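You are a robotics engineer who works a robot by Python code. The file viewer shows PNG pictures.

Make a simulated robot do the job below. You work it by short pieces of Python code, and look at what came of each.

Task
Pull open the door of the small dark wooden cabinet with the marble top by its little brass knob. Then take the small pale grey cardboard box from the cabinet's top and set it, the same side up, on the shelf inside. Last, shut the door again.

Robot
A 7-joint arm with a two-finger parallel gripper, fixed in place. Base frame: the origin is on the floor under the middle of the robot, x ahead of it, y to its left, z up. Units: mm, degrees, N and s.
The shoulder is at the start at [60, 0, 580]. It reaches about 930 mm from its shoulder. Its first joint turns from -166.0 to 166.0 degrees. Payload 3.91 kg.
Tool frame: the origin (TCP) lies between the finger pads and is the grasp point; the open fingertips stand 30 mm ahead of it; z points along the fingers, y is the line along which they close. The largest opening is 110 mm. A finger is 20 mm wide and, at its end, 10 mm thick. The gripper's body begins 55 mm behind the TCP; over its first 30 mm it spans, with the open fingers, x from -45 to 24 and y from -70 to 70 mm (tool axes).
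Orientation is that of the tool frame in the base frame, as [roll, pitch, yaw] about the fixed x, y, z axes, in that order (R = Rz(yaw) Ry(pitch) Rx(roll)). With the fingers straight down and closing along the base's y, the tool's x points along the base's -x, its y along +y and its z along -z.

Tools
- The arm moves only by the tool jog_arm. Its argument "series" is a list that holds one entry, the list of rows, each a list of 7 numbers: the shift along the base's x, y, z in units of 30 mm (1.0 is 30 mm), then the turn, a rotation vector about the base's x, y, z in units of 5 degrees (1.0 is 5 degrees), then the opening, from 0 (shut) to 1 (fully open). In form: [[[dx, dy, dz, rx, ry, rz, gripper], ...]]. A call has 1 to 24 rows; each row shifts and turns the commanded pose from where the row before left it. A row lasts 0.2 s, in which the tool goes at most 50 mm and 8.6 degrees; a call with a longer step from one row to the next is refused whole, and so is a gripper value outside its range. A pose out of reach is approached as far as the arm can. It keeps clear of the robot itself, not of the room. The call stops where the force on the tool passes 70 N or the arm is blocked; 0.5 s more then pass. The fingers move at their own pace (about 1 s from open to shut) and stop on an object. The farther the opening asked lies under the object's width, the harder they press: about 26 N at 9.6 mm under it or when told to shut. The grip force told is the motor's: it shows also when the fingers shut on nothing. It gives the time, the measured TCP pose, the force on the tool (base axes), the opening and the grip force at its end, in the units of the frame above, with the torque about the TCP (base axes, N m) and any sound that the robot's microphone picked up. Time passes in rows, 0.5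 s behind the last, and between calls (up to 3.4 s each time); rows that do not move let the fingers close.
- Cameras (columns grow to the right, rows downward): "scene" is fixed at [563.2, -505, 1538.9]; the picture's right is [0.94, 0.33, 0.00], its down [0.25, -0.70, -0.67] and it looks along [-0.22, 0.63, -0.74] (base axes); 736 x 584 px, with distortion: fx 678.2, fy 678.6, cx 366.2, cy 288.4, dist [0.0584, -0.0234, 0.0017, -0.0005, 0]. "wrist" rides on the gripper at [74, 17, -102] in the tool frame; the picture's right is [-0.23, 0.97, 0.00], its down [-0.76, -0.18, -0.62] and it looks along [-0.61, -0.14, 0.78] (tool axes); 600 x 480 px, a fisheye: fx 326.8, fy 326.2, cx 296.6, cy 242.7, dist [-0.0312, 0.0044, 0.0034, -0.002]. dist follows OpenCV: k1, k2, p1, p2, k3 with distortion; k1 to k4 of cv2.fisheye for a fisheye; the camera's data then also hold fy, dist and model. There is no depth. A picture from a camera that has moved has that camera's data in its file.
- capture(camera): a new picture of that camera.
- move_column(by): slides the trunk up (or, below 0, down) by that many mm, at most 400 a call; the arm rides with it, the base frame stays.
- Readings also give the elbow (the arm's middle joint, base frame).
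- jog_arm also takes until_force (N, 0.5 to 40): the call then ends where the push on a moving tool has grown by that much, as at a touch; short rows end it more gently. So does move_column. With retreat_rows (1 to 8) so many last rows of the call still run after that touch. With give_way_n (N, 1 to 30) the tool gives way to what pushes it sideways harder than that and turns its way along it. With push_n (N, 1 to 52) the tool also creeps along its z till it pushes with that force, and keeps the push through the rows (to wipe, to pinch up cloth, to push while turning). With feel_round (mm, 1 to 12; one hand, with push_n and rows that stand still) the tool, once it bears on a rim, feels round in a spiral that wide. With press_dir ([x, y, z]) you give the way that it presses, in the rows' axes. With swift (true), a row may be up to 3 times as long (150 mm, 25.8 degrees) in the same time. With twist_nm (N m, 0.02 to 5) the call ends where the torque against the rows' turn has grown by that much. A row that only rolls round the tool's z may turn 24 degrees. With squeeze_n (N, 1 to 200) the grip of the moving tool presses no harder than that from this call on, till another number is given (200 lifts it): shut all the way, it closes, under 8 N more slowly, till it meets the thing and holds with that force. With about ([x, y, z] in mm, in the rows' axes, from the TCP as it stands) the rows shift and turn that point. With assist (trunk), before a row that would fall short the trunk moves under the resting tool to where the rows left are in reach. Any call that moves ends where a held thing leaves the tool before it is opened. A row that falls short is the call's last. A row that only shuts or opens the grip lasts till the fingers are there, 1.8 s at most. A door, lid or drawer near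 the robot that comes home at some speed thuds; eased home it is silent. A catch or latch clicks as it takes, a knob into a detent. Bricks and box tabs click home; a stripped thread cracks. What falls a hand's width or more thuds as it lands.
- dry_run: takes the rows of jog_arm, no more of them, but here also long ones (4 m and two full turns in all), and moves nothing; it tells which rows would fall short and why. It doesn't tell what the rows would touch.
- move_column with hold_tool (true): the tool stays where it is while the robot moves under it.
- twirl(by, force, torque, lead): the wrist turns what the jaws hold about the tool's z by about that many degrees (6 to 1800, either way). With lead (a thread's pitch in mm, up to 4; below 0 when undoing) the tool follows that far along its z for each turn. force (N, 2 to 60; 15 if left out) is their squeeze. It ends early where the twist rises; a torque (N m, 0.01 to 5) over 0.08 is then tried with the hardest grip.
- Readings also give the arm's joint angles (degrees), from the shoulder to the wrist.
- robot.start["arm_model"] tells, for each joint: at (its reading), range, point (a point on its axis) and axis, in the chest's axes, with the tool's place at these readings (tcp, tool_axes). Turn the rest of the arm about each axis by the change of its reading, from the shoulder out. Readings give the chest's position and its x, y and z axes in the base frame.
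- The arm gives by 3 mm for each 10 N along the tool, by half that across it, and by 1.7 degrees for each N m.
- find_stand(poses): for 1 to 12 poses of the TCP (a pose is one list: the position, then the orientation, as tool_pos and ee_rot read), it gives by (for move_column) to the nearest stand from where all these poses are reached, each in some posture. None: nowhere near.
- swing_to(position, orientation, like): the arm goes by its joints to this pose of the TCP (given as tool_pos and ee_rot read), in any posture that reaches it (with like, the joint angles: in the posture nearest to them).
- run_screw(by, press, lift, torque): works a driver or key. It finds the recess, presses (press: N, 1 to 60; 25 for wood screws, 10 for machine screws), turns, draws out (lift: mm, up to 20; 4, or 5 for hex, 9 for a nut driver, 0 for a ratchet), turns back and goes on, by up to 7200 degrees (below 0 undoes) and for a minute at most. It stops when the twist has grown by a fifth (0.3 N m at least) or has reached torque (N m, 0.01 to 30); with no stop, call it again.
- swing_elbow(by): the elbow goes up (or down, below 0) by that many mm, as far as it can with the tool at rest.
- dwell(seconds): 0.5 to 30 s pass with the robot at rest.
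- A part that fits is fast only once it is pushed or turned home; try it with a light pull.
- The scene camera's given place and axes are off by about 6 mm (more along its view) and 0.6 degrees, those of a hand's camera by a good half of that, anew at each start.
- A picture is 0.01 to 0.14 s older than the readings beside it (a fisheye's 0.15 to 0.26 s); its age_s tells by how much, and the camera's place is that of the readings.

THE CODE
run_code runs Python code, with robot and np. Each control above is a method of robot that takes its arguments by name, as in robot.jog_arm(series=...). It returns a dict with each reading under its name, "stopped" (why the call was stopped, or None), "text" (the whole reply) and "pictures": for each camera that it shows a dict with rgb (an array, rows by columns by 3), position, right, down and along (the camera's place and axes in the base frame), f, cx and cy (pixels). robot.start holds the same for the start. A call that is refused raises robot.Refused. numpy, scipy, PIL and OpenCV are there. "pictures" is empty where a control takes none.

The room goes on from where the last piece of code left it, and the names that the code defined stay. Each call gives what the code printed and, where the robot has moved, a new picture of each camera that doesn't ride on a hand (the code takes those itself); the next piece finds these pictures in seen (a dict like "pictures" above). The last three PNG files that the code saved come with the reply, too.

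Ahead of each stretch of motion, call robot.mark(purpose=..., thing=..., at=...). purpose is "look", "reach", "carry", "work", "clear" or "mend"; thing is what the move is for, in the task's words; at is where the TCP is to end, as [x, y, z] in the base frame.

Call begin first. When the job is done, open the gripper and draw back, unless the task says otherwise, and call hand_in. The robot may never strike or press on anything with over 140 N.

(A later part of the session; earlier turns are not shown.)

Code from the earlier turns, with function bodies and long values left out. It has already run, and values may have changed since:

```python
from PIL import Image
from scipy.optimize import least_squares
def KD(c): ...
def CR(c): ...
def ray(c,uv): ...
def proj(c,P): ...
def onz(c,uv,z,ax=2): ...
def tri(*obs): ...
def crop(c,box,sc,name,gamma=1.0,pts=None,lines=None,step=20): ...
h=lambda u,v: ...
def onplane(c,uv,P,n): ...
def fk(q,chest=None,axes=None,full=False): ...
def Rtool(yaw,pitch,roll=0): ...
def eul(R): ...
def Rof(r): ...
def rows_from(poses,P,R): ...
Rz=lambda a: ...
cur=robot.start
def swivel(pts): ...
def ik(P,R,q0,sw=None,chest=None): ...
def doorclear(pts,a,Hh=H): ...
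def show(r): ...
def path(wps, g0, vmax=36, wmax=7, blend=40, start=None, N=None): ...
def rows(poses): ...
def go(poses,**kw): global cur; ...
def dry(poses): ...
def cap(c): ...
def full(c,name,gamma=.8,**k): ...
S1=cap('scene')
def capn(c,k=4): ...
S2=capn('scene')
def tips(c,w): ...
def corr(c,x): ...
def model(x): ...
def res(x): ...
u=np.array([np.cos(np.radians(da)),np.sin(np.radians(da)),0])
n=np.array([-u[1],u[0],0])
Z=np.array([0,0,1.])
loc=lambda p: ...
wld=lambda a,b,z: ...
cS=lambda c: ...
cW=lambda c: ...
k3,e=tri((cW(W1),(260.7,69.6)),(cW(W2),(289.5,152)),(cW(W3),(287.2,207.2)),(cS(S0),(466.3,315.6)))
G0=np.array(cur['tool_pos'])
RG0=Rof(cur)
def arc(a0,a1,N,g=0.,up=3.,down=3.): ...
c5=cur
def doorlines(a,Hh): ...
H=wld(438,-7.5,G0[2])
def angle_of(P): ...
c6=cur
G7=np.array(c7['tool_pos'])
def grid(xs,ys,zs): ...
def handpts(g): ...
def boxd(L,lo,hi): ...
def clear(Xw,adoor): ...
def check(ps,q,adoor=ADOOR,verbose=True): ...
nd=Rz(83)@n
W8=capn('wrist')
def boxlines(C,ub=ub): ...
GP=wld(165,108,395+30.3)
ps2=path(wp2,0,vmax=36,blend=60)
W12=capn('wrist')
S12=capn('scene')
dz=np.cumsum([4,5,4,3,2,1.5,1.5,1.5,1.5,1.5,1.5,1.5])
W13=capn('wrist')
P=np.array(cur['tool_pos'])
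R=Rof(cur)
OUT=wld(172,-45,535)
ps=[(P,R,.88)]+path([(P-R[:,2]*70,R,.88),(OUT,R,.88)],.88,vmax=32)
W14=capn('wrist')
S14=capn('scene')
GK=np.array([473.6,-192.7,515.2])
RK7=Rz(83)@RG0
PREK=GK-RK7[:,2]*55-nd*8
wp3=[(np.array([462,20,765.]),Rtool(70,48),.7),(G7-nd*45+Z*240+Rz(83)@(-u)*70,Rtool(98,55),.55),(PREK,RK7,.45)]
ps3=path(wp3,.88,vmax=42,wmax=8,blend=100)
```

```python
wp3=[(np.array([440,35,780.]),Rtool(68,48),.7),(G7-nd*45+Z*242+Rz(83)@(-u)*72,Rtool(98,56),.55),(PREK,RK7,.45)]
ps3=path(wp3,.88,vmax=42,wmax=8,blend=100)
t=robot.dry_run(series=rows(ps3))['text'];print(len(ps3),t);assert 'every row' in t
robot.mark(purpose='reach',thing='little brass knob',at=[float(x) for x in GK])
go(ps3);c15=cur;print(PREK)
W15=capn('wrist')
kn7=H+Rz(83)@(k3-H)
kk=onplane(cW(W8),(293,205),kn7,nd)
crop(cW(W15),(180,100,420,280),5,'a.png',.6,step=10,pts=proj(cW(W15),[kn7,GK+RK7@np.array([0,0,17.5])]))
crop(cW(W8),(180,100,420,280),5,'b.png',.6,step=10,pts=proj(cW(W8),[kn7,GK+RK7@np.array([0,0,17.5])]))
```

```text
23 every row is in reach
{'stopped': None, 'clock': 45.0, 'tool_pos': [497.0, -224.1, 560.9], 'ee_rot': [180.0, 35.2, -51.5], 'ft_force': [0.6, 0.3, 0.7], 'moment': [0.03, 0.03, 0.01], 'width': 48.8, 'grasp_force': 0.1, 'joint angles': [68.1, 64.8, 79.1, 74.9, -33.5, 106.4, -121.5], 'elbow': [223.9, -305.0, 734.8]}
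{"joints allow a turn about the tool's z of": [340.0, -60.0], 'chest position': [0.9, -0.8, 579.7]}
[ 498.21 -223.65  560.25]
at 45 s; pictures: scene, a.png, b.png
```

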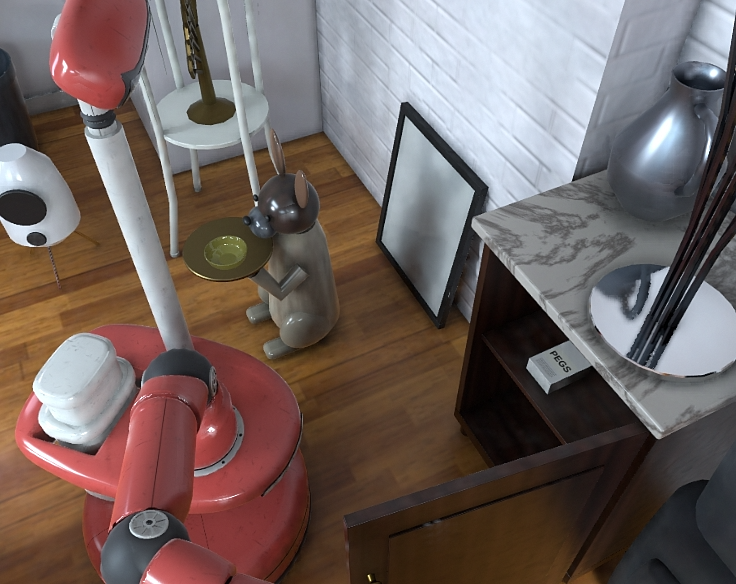

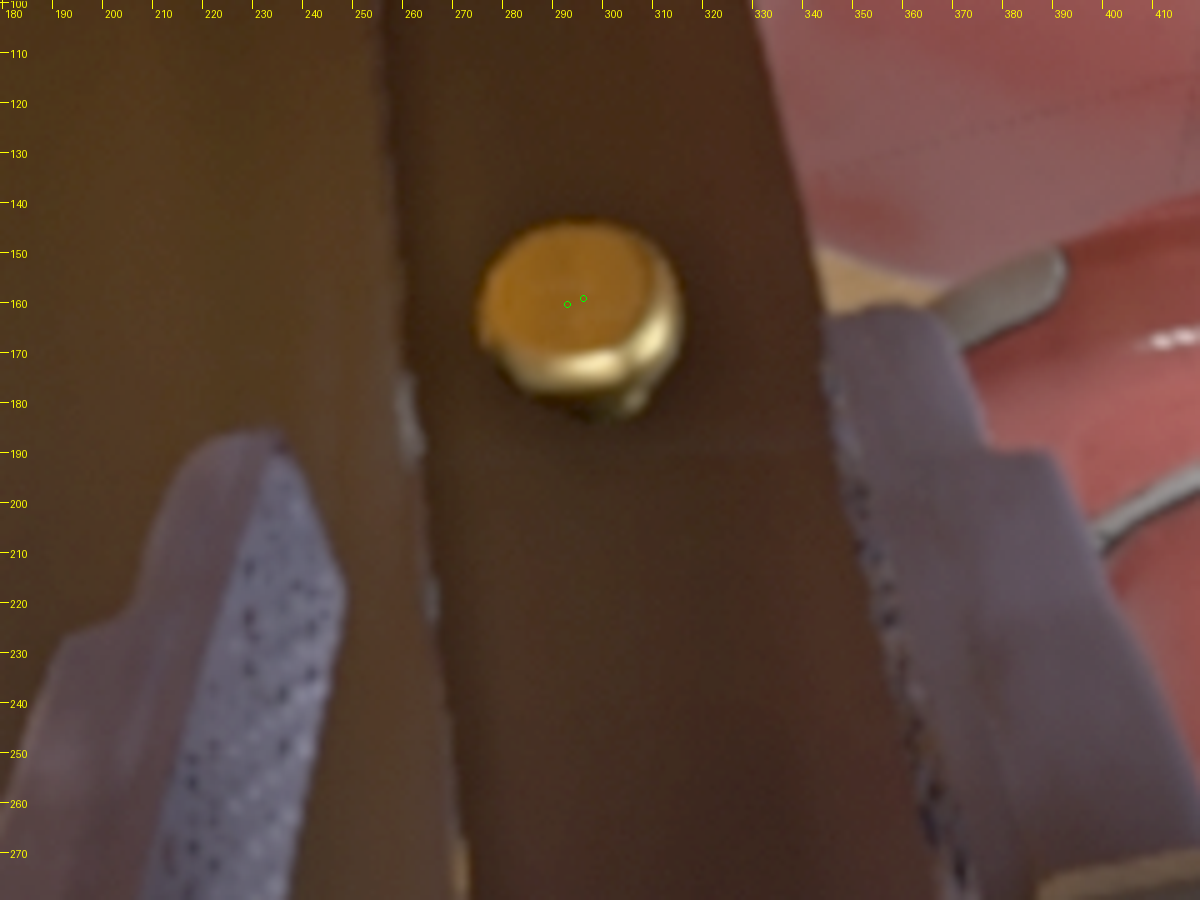

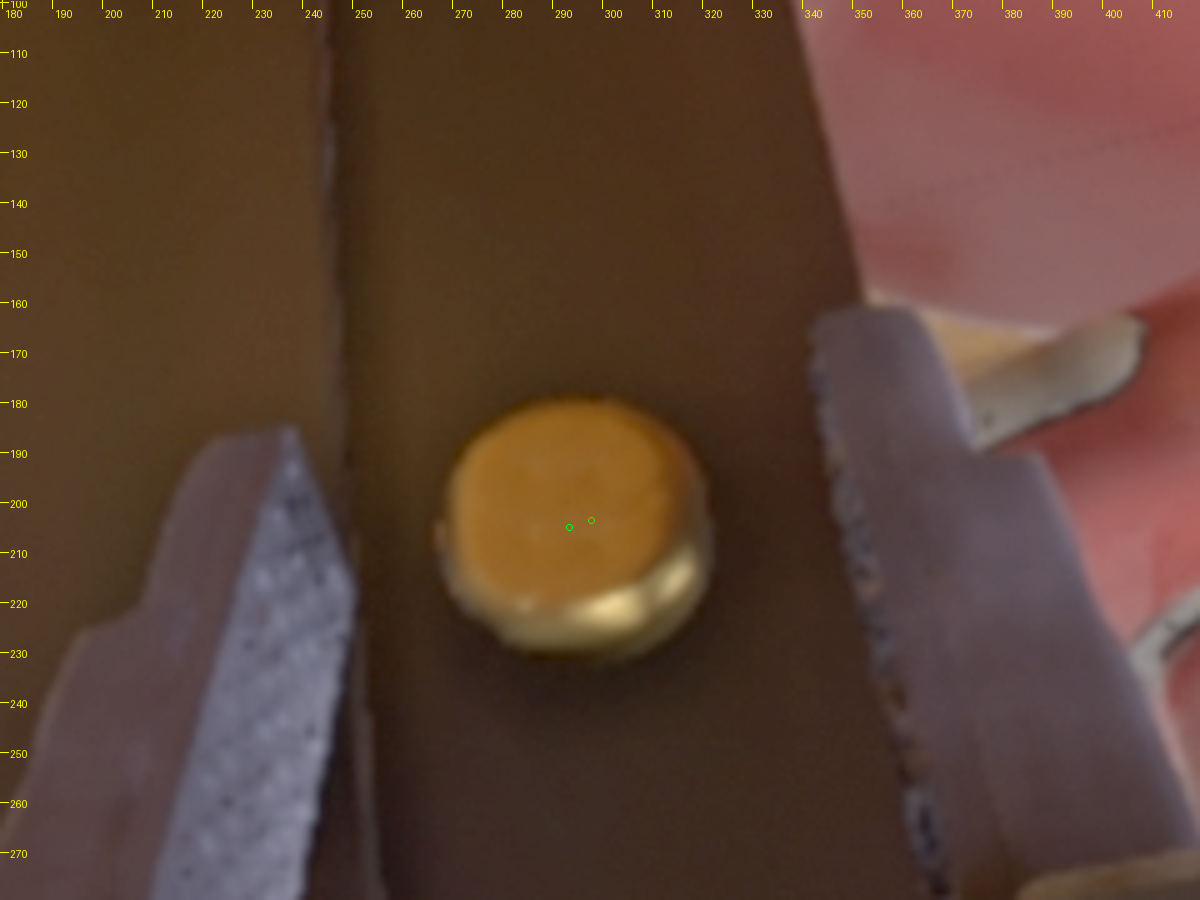

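```python
pts_=np.array([G0,c5['tool_pos'],c6['tool_pos'],GK])[:,:2]
s_=least_squares(lambda x:np.r_[np.linalg.norm(pts_-wld(x[0],x[1],0)[:2],axis=1)-x[2],(x[0]-440)/6,(x[1]+6)/6],[438,-7,408]);print(s_.x,s_.fun)
H=wld(s_.x[0],s_.x[1],G0[2])
robot.mark(purpose='reach',thing='little brass knob',at=[float(x) for x in GK])
go(path([(GK,RK7,.40)],.45,vmax=15));print(RK7.T@(GK-cur['tool_pos']))
assert np.linalg.norm(GK-cur['tool_pos'])<4
go([(np.array(cur['tool_pos']),Rof(cur),0.)],squeeze_n=200)
W16=capn('wrist');crop(W16,(180,100,420,280),4,'a.png',.6,step=10)
assert 21<cur['width']<26 and np.linalg.norm(cur['ft_force'])<10
a,dr=angle_of(cur['tool_pos']);print(a,dr)
ps=arc(a,2.2,24,up=3,down=6)
t=robot.dry_run(series=rows(ps))['text'];print(t);assert 'every row' in t
robot.mark(purpose='work',thing='door of the cabinet, by its brass knob',at=[float(x) for x in G0])
go(ps);c17=cur;print('force tool',Rof(cur).T@cur['ft_force'],angle_of(cur['tool_pos']))
W17=capn('wrist');full(W17,'w.png',.6)
```

```text
[440.82  -6.91 411.28] [-0.17  0.3  -0.31  0.17  0.14 -0.15]
{'stopped': None, 'clock': 46.7, 'tool_pos': [474.9, -191.4, 513.9], 'ee_rot': [-179.9, 35.2, -51.3], 'ft_force': [0.0, 0.9, -0.3], 'moment': [0.0, 0.01, -0.01], 'width': 45.5, 'grasp_force': 0.1, 'joint angles': [71.8, 66.4, 78.9, 87.5, -34.6, 97.3, -117.7], 'elbow': [205.8, -318.7, 719.8]}
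{"joints allow a turn about the tool's z of": [360.0, -70.0], 'chest position': [0.6, -1.4, 579.5]}
[-0.58  1.83 -1.18]
{'stopped': None, 'clock': 47.4, 'tool_pos': [474.1, -193.5, 515.4], 'ee_rot': [179.8, 34.9, -51.5], 'ft_force': [-4.8, -3.8, 0.4], 'moment': [0.03, 0.02, -0.02], 'width': 23.6, 'grasp_force': 26.2, 'joint angles': [72.0, 66.2, 78.8, 87.7, -34.7, 97.3, -117.7], 'elbow': [202.4, -316.2, 724.5]}
{'mean force': [-1.9, -1.7, 0.07], "joints allow a turn about the tool's z of": [360.0, -70.0], 'chest position': [0.3, -1.6, 579.4]}
82.53086236371405 0.4971883903822345
every row is in reach
{'stopped': None, 'clock': 52.5, 'tool_pos': [461.1, 339.8, 515.4], 'ee_rot': [-179.7, 35.1, -132.4], 'ft_force': [4.5, -2.6, 1.5], 'moment': [-0.04, -0.06, -0.12], 'width': 23.6, 'grasp_force': 26.1, 'joint angles': [-24.5, 19.0, 15.9, 121.3, 1.0, 5.6, -10.5], 'elbow': [197.5, 73.7, 921.6]}
{"joints allow a turn about the tool's z of": [250.0, -230.0], 'chest position': [1.7, 1.2, 579.6]}
force tool [-1.77 -5.08 -0.56] (np.float64(1.735513145247665), np.float64(0.4103142974871048))
at 53 s; pictures: scene, a.png, w.png
```

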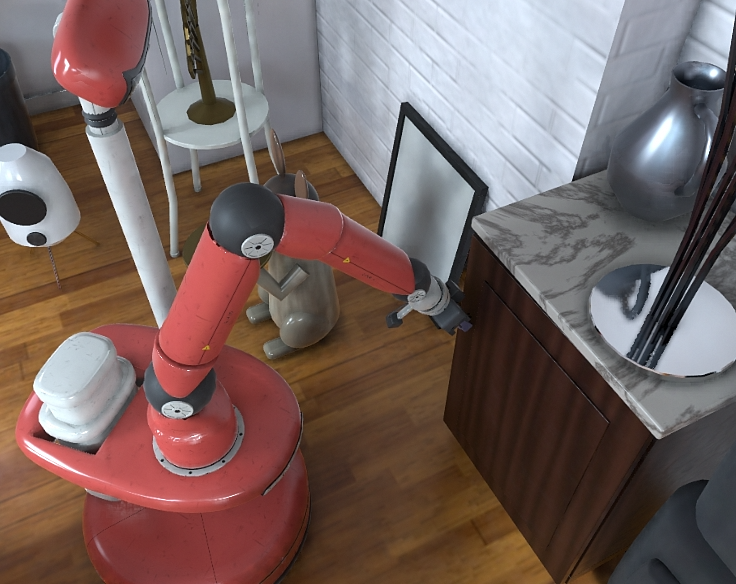

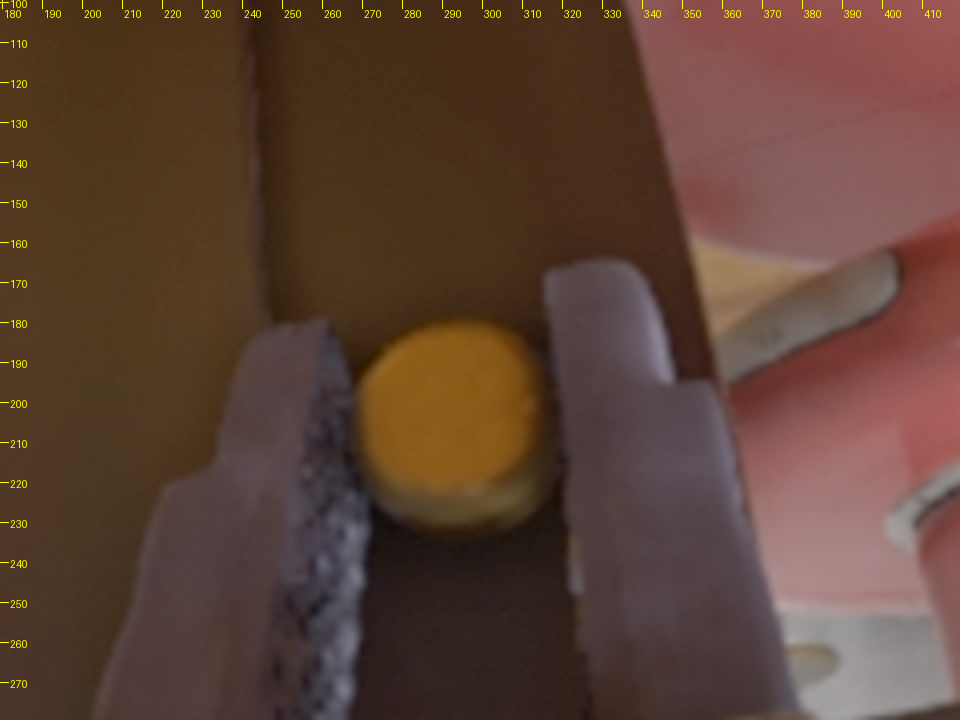

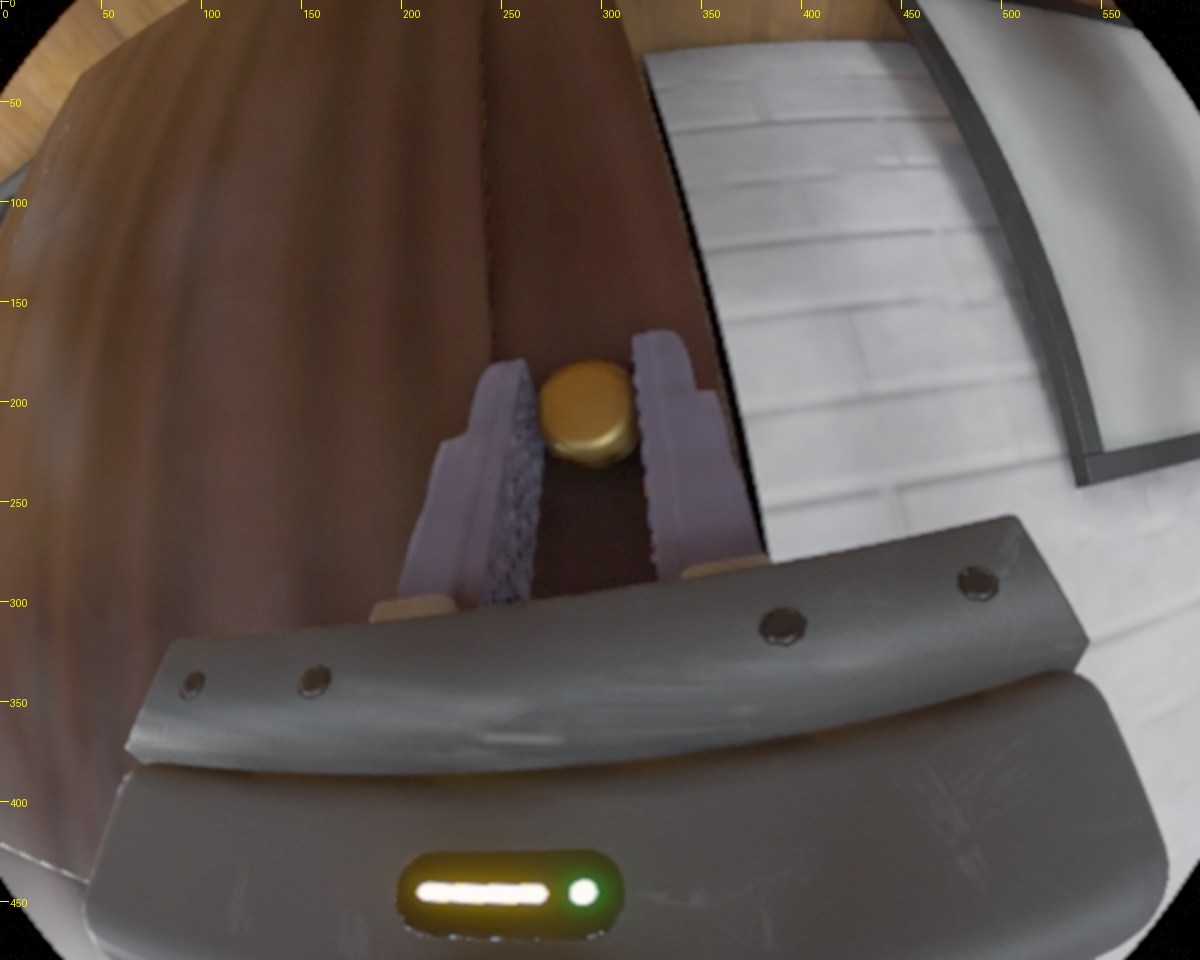

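```python
a,dr=angle_of(cur['tool_pos'])
ps=[(p+u*1.0+Z*1.0,R,g) for p,R,g in arc(a,-0.9,11,up=1.5,down=2)]
robot.mark(purpose='work',thing='door of the cabinet, by its brass knob',at=[float(x) for x in G0])
go(ps,until_force=7);c18=cur;print('normal force',np.array(cur['ft_force'])@n,angle_of(cur['tool_pos']))
S18=capn('scene')
def side(A,B,box,sc,name,g=.6):
    crop(A,box,sc,'t1.png',g,step=10);crop(B,box,sc,'t2.png',g,step=10)
    im=np.hstack([np.array(Image.open('t1.png')),np.array(Image.open('t2.png'))])
    import os;os.remove('t1.png');os.remove('t2.png');Image.fromarray(im).save(name)
side(S2,S18,(435,370,495,460),9,'a.png')
```

```text
{'stopped': "stopped in row 10: the force on the tool changed by as much as was asked; the commanded pose now lies on the row's line, as far along as the tool got", 'clock': 54.9, 'tool_pos': [470.1, 349.1, 515.5], 'ee_rot': [-180.0, 34.8, -134.4], 'ft_force': [-1.1, -2.8, 1.1], 'moment': [-0.07, -0.04, 0.05], 'width': 23.6, 'grasp_force': 26.0, 'joint angles': [-29.3, 20.1, 11.3, 118.9, 0.9, 6.5, -7.7], 'elbow': [199.7, 85.7, 919.2]}
{"joints allow a turn about the tool's z of": [250.0, -230.0], 'chest position': [1.4, 1.2, 579.6], 'heard': 'click', 'stopped in row 10': "the force on the tool changed by as much as was asked; the commanded pose now lies on the row's line, as far along as the tool got"}
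normal force -2.767293448118254 (np.float64(-0.0637380809322748), np.float64(-0.5302034054378169))
at 55 s; pictures: scene, a.png
```

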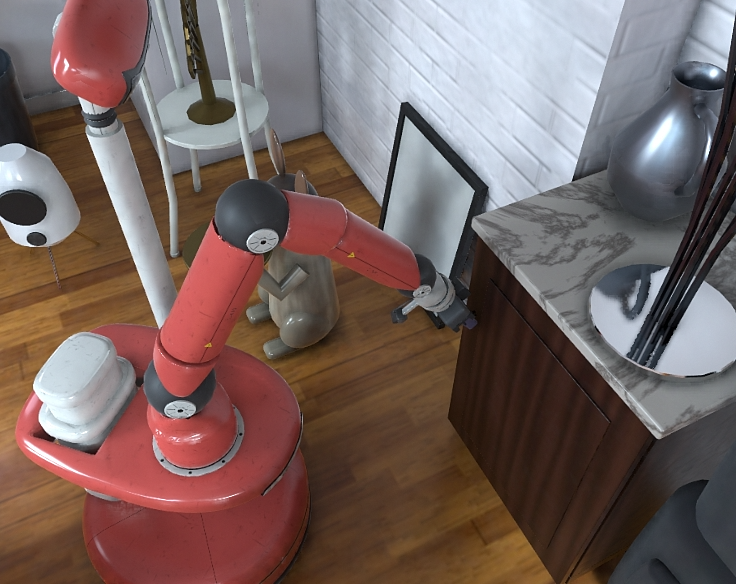

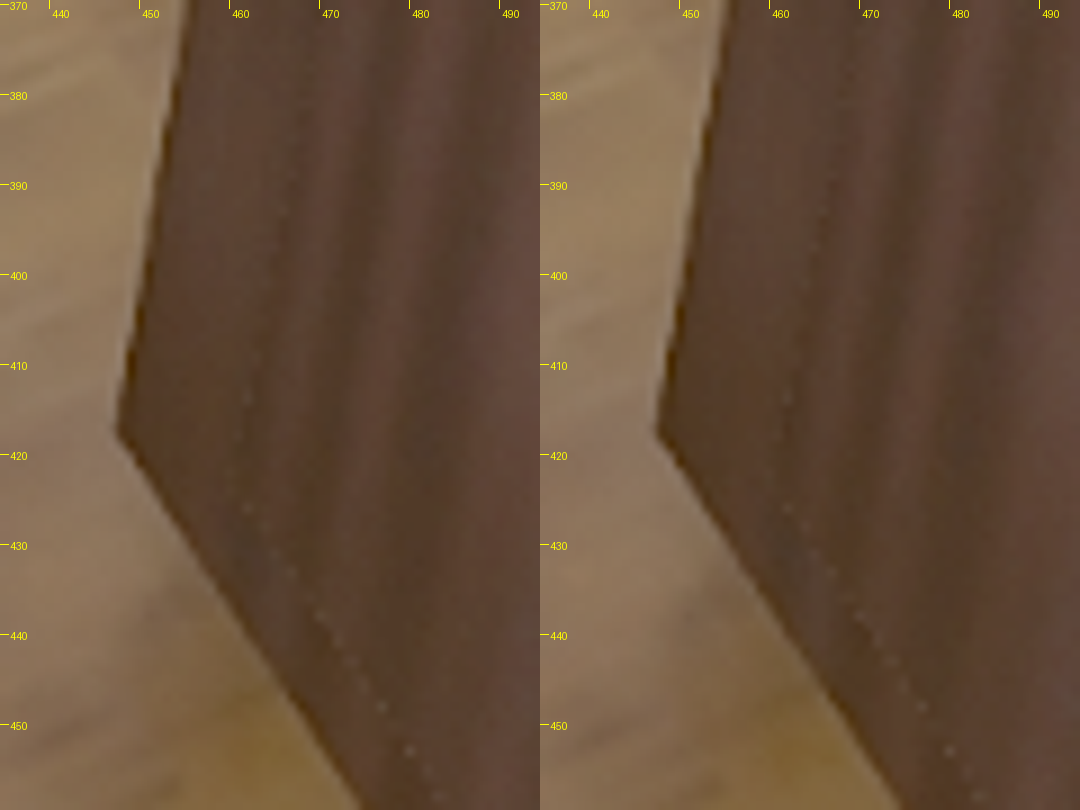

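```python
P=np.array(cur['tool_pos']);R=Rof(cur);END=P-R[:,2]*185-n*35
robot.mark(purpose='clear',thing='little brass knob',at=[float(x) for x in END])
go([(P,R,.42),(P,R,.42)]+path([(P-R[:,2]*55-n*8,R,.5),(END,R,1.)],.42,vmax=34))
S19=capn('scene');W19=capn('wrist')
side(S1,S19,(430,160,736,584),2.4,'a.png',.7);full(W19,'w.png',.6)
side(S1,S19,(445,265,505,335),9,'b.png')
```

```text
{'stopped': None, 'clock': 58.2, 'tool_pos': [369.2, 246.1, 665.2], 'ee_rot': [179.6, 34.9, -134.9], 'ft_force': [-0.2, -0.7, -0.6], 'moment': [-0.01, -0.02, 0.02], 'width': 110.1, 'grasp_force': 0.1, 'joint angles': [-15.8, -13.8, 16.2, 129.4, 22.3, 31.2, -28.2], 'elbow': [5.3, -4.1, 949.3]}
{"joints allow a turn about the tool's z of": [170.0, -230.0], 'chest position': [0.0, 0.8, 578.9]}
at 58 s; pictures: scene, a.png, w.png, b.png
```

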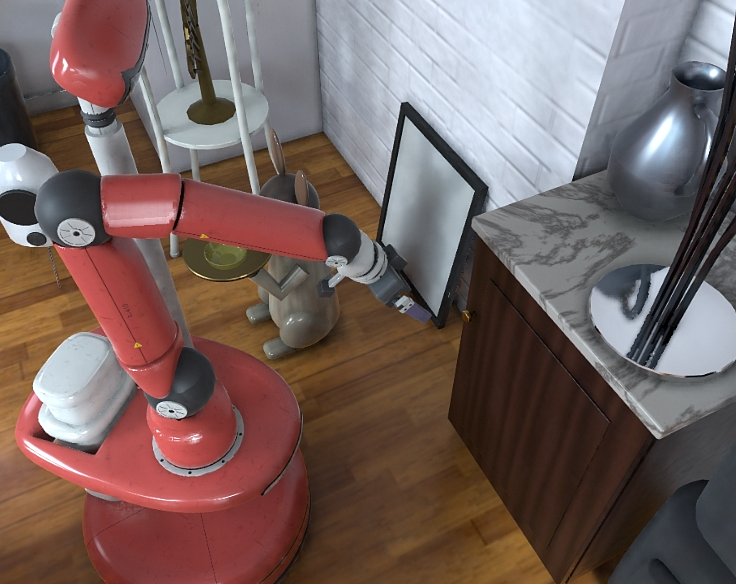

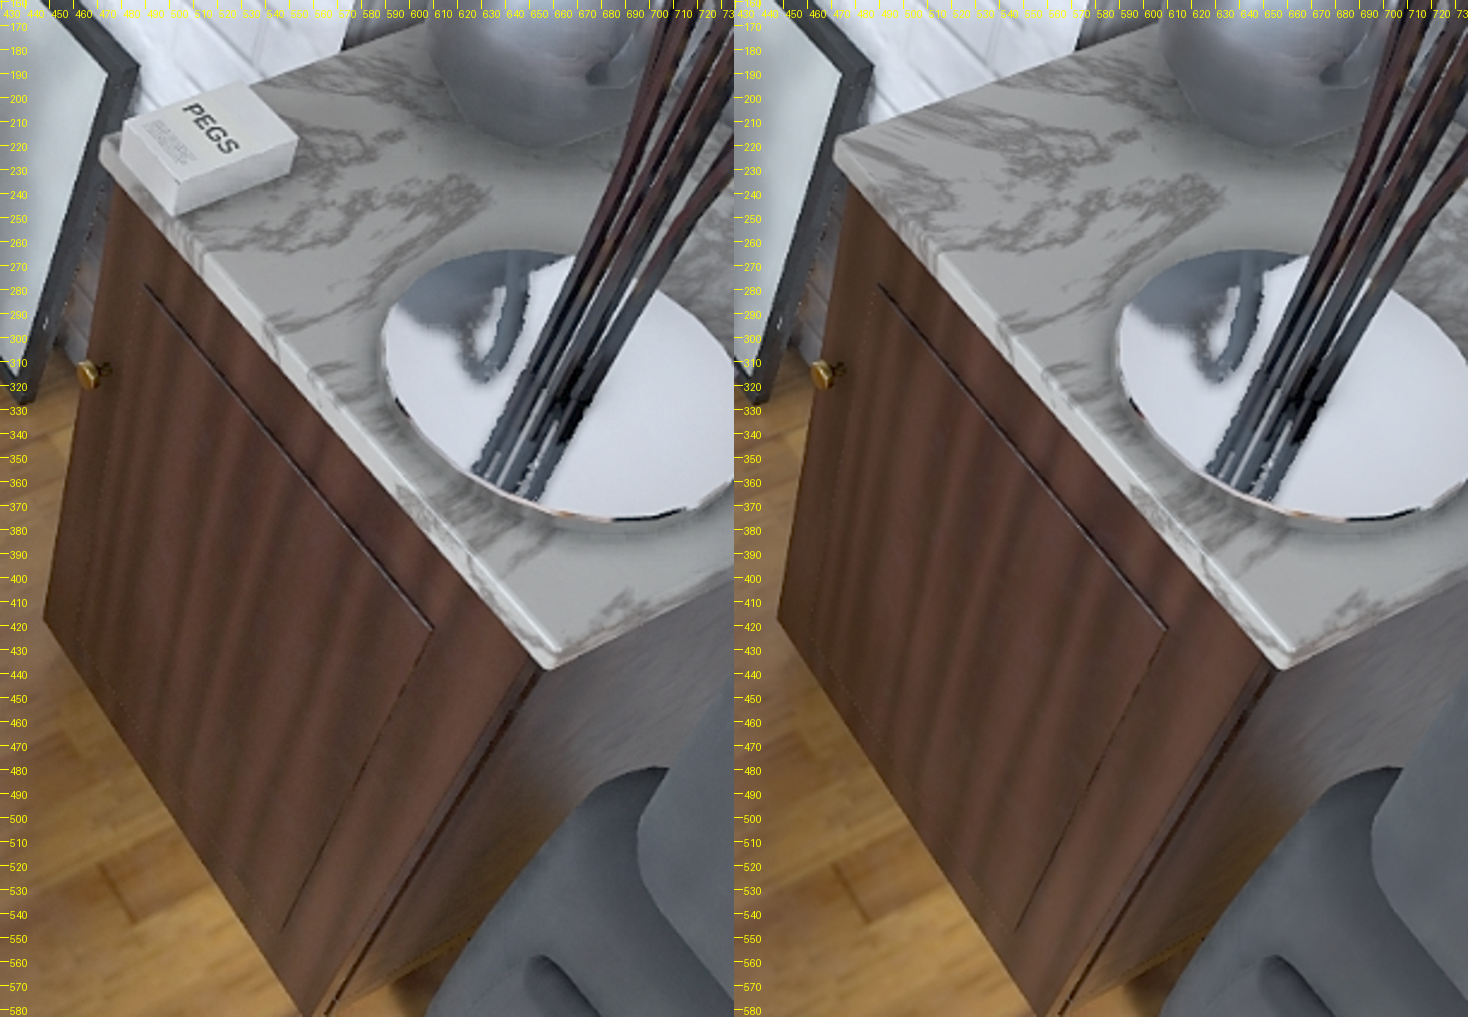

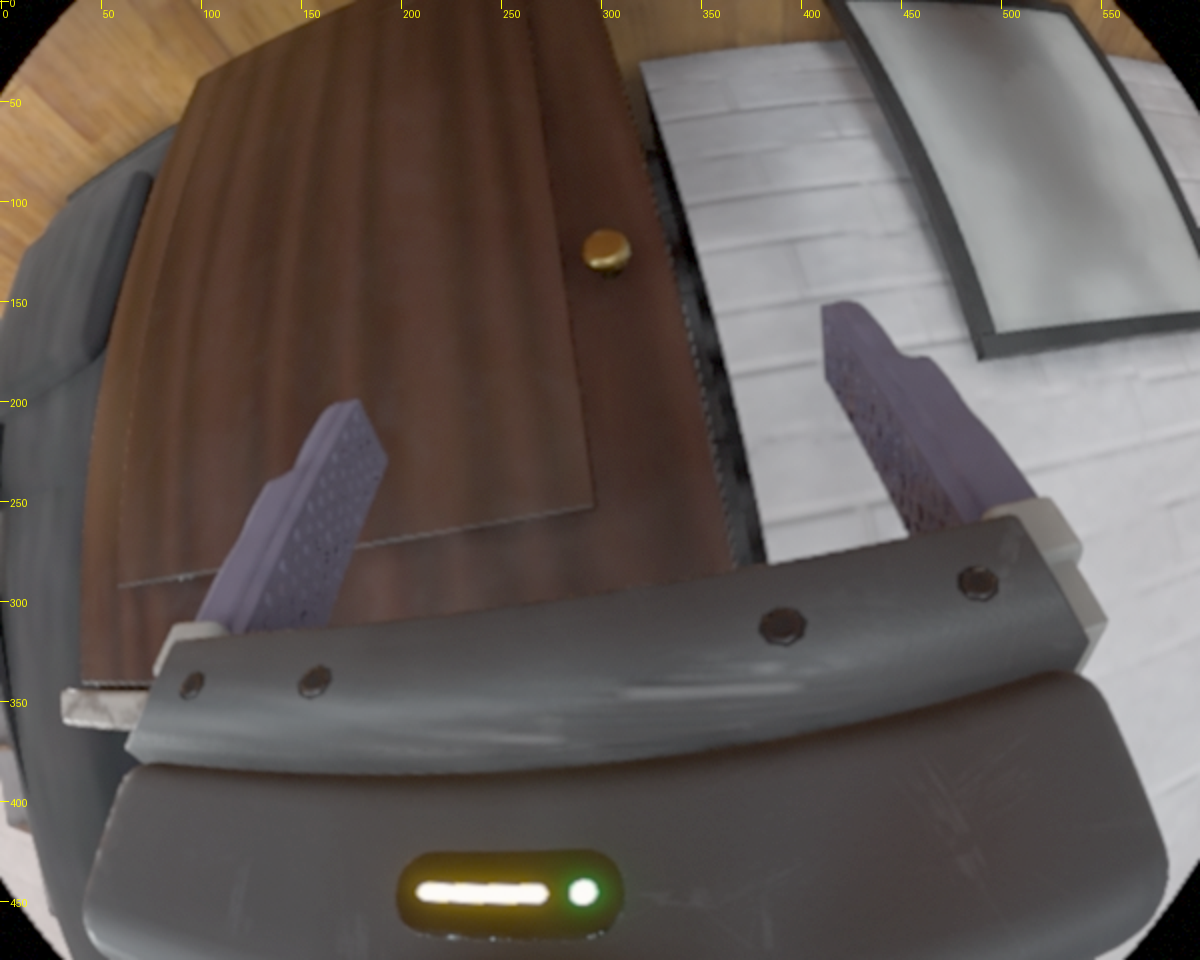

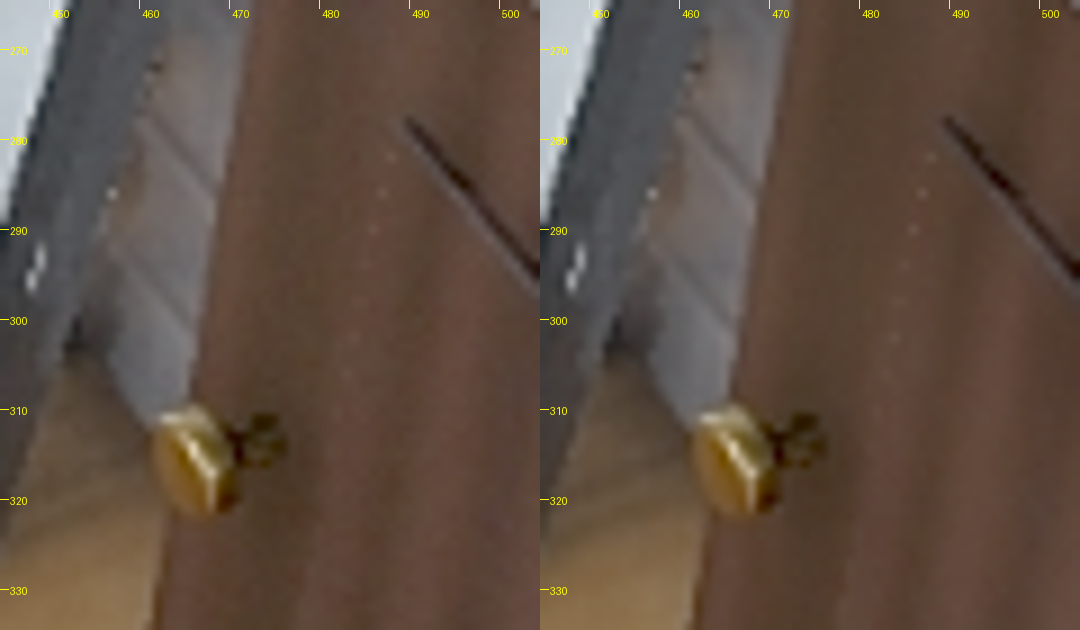

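Request:
hand_in()

```text
Handed in.
```

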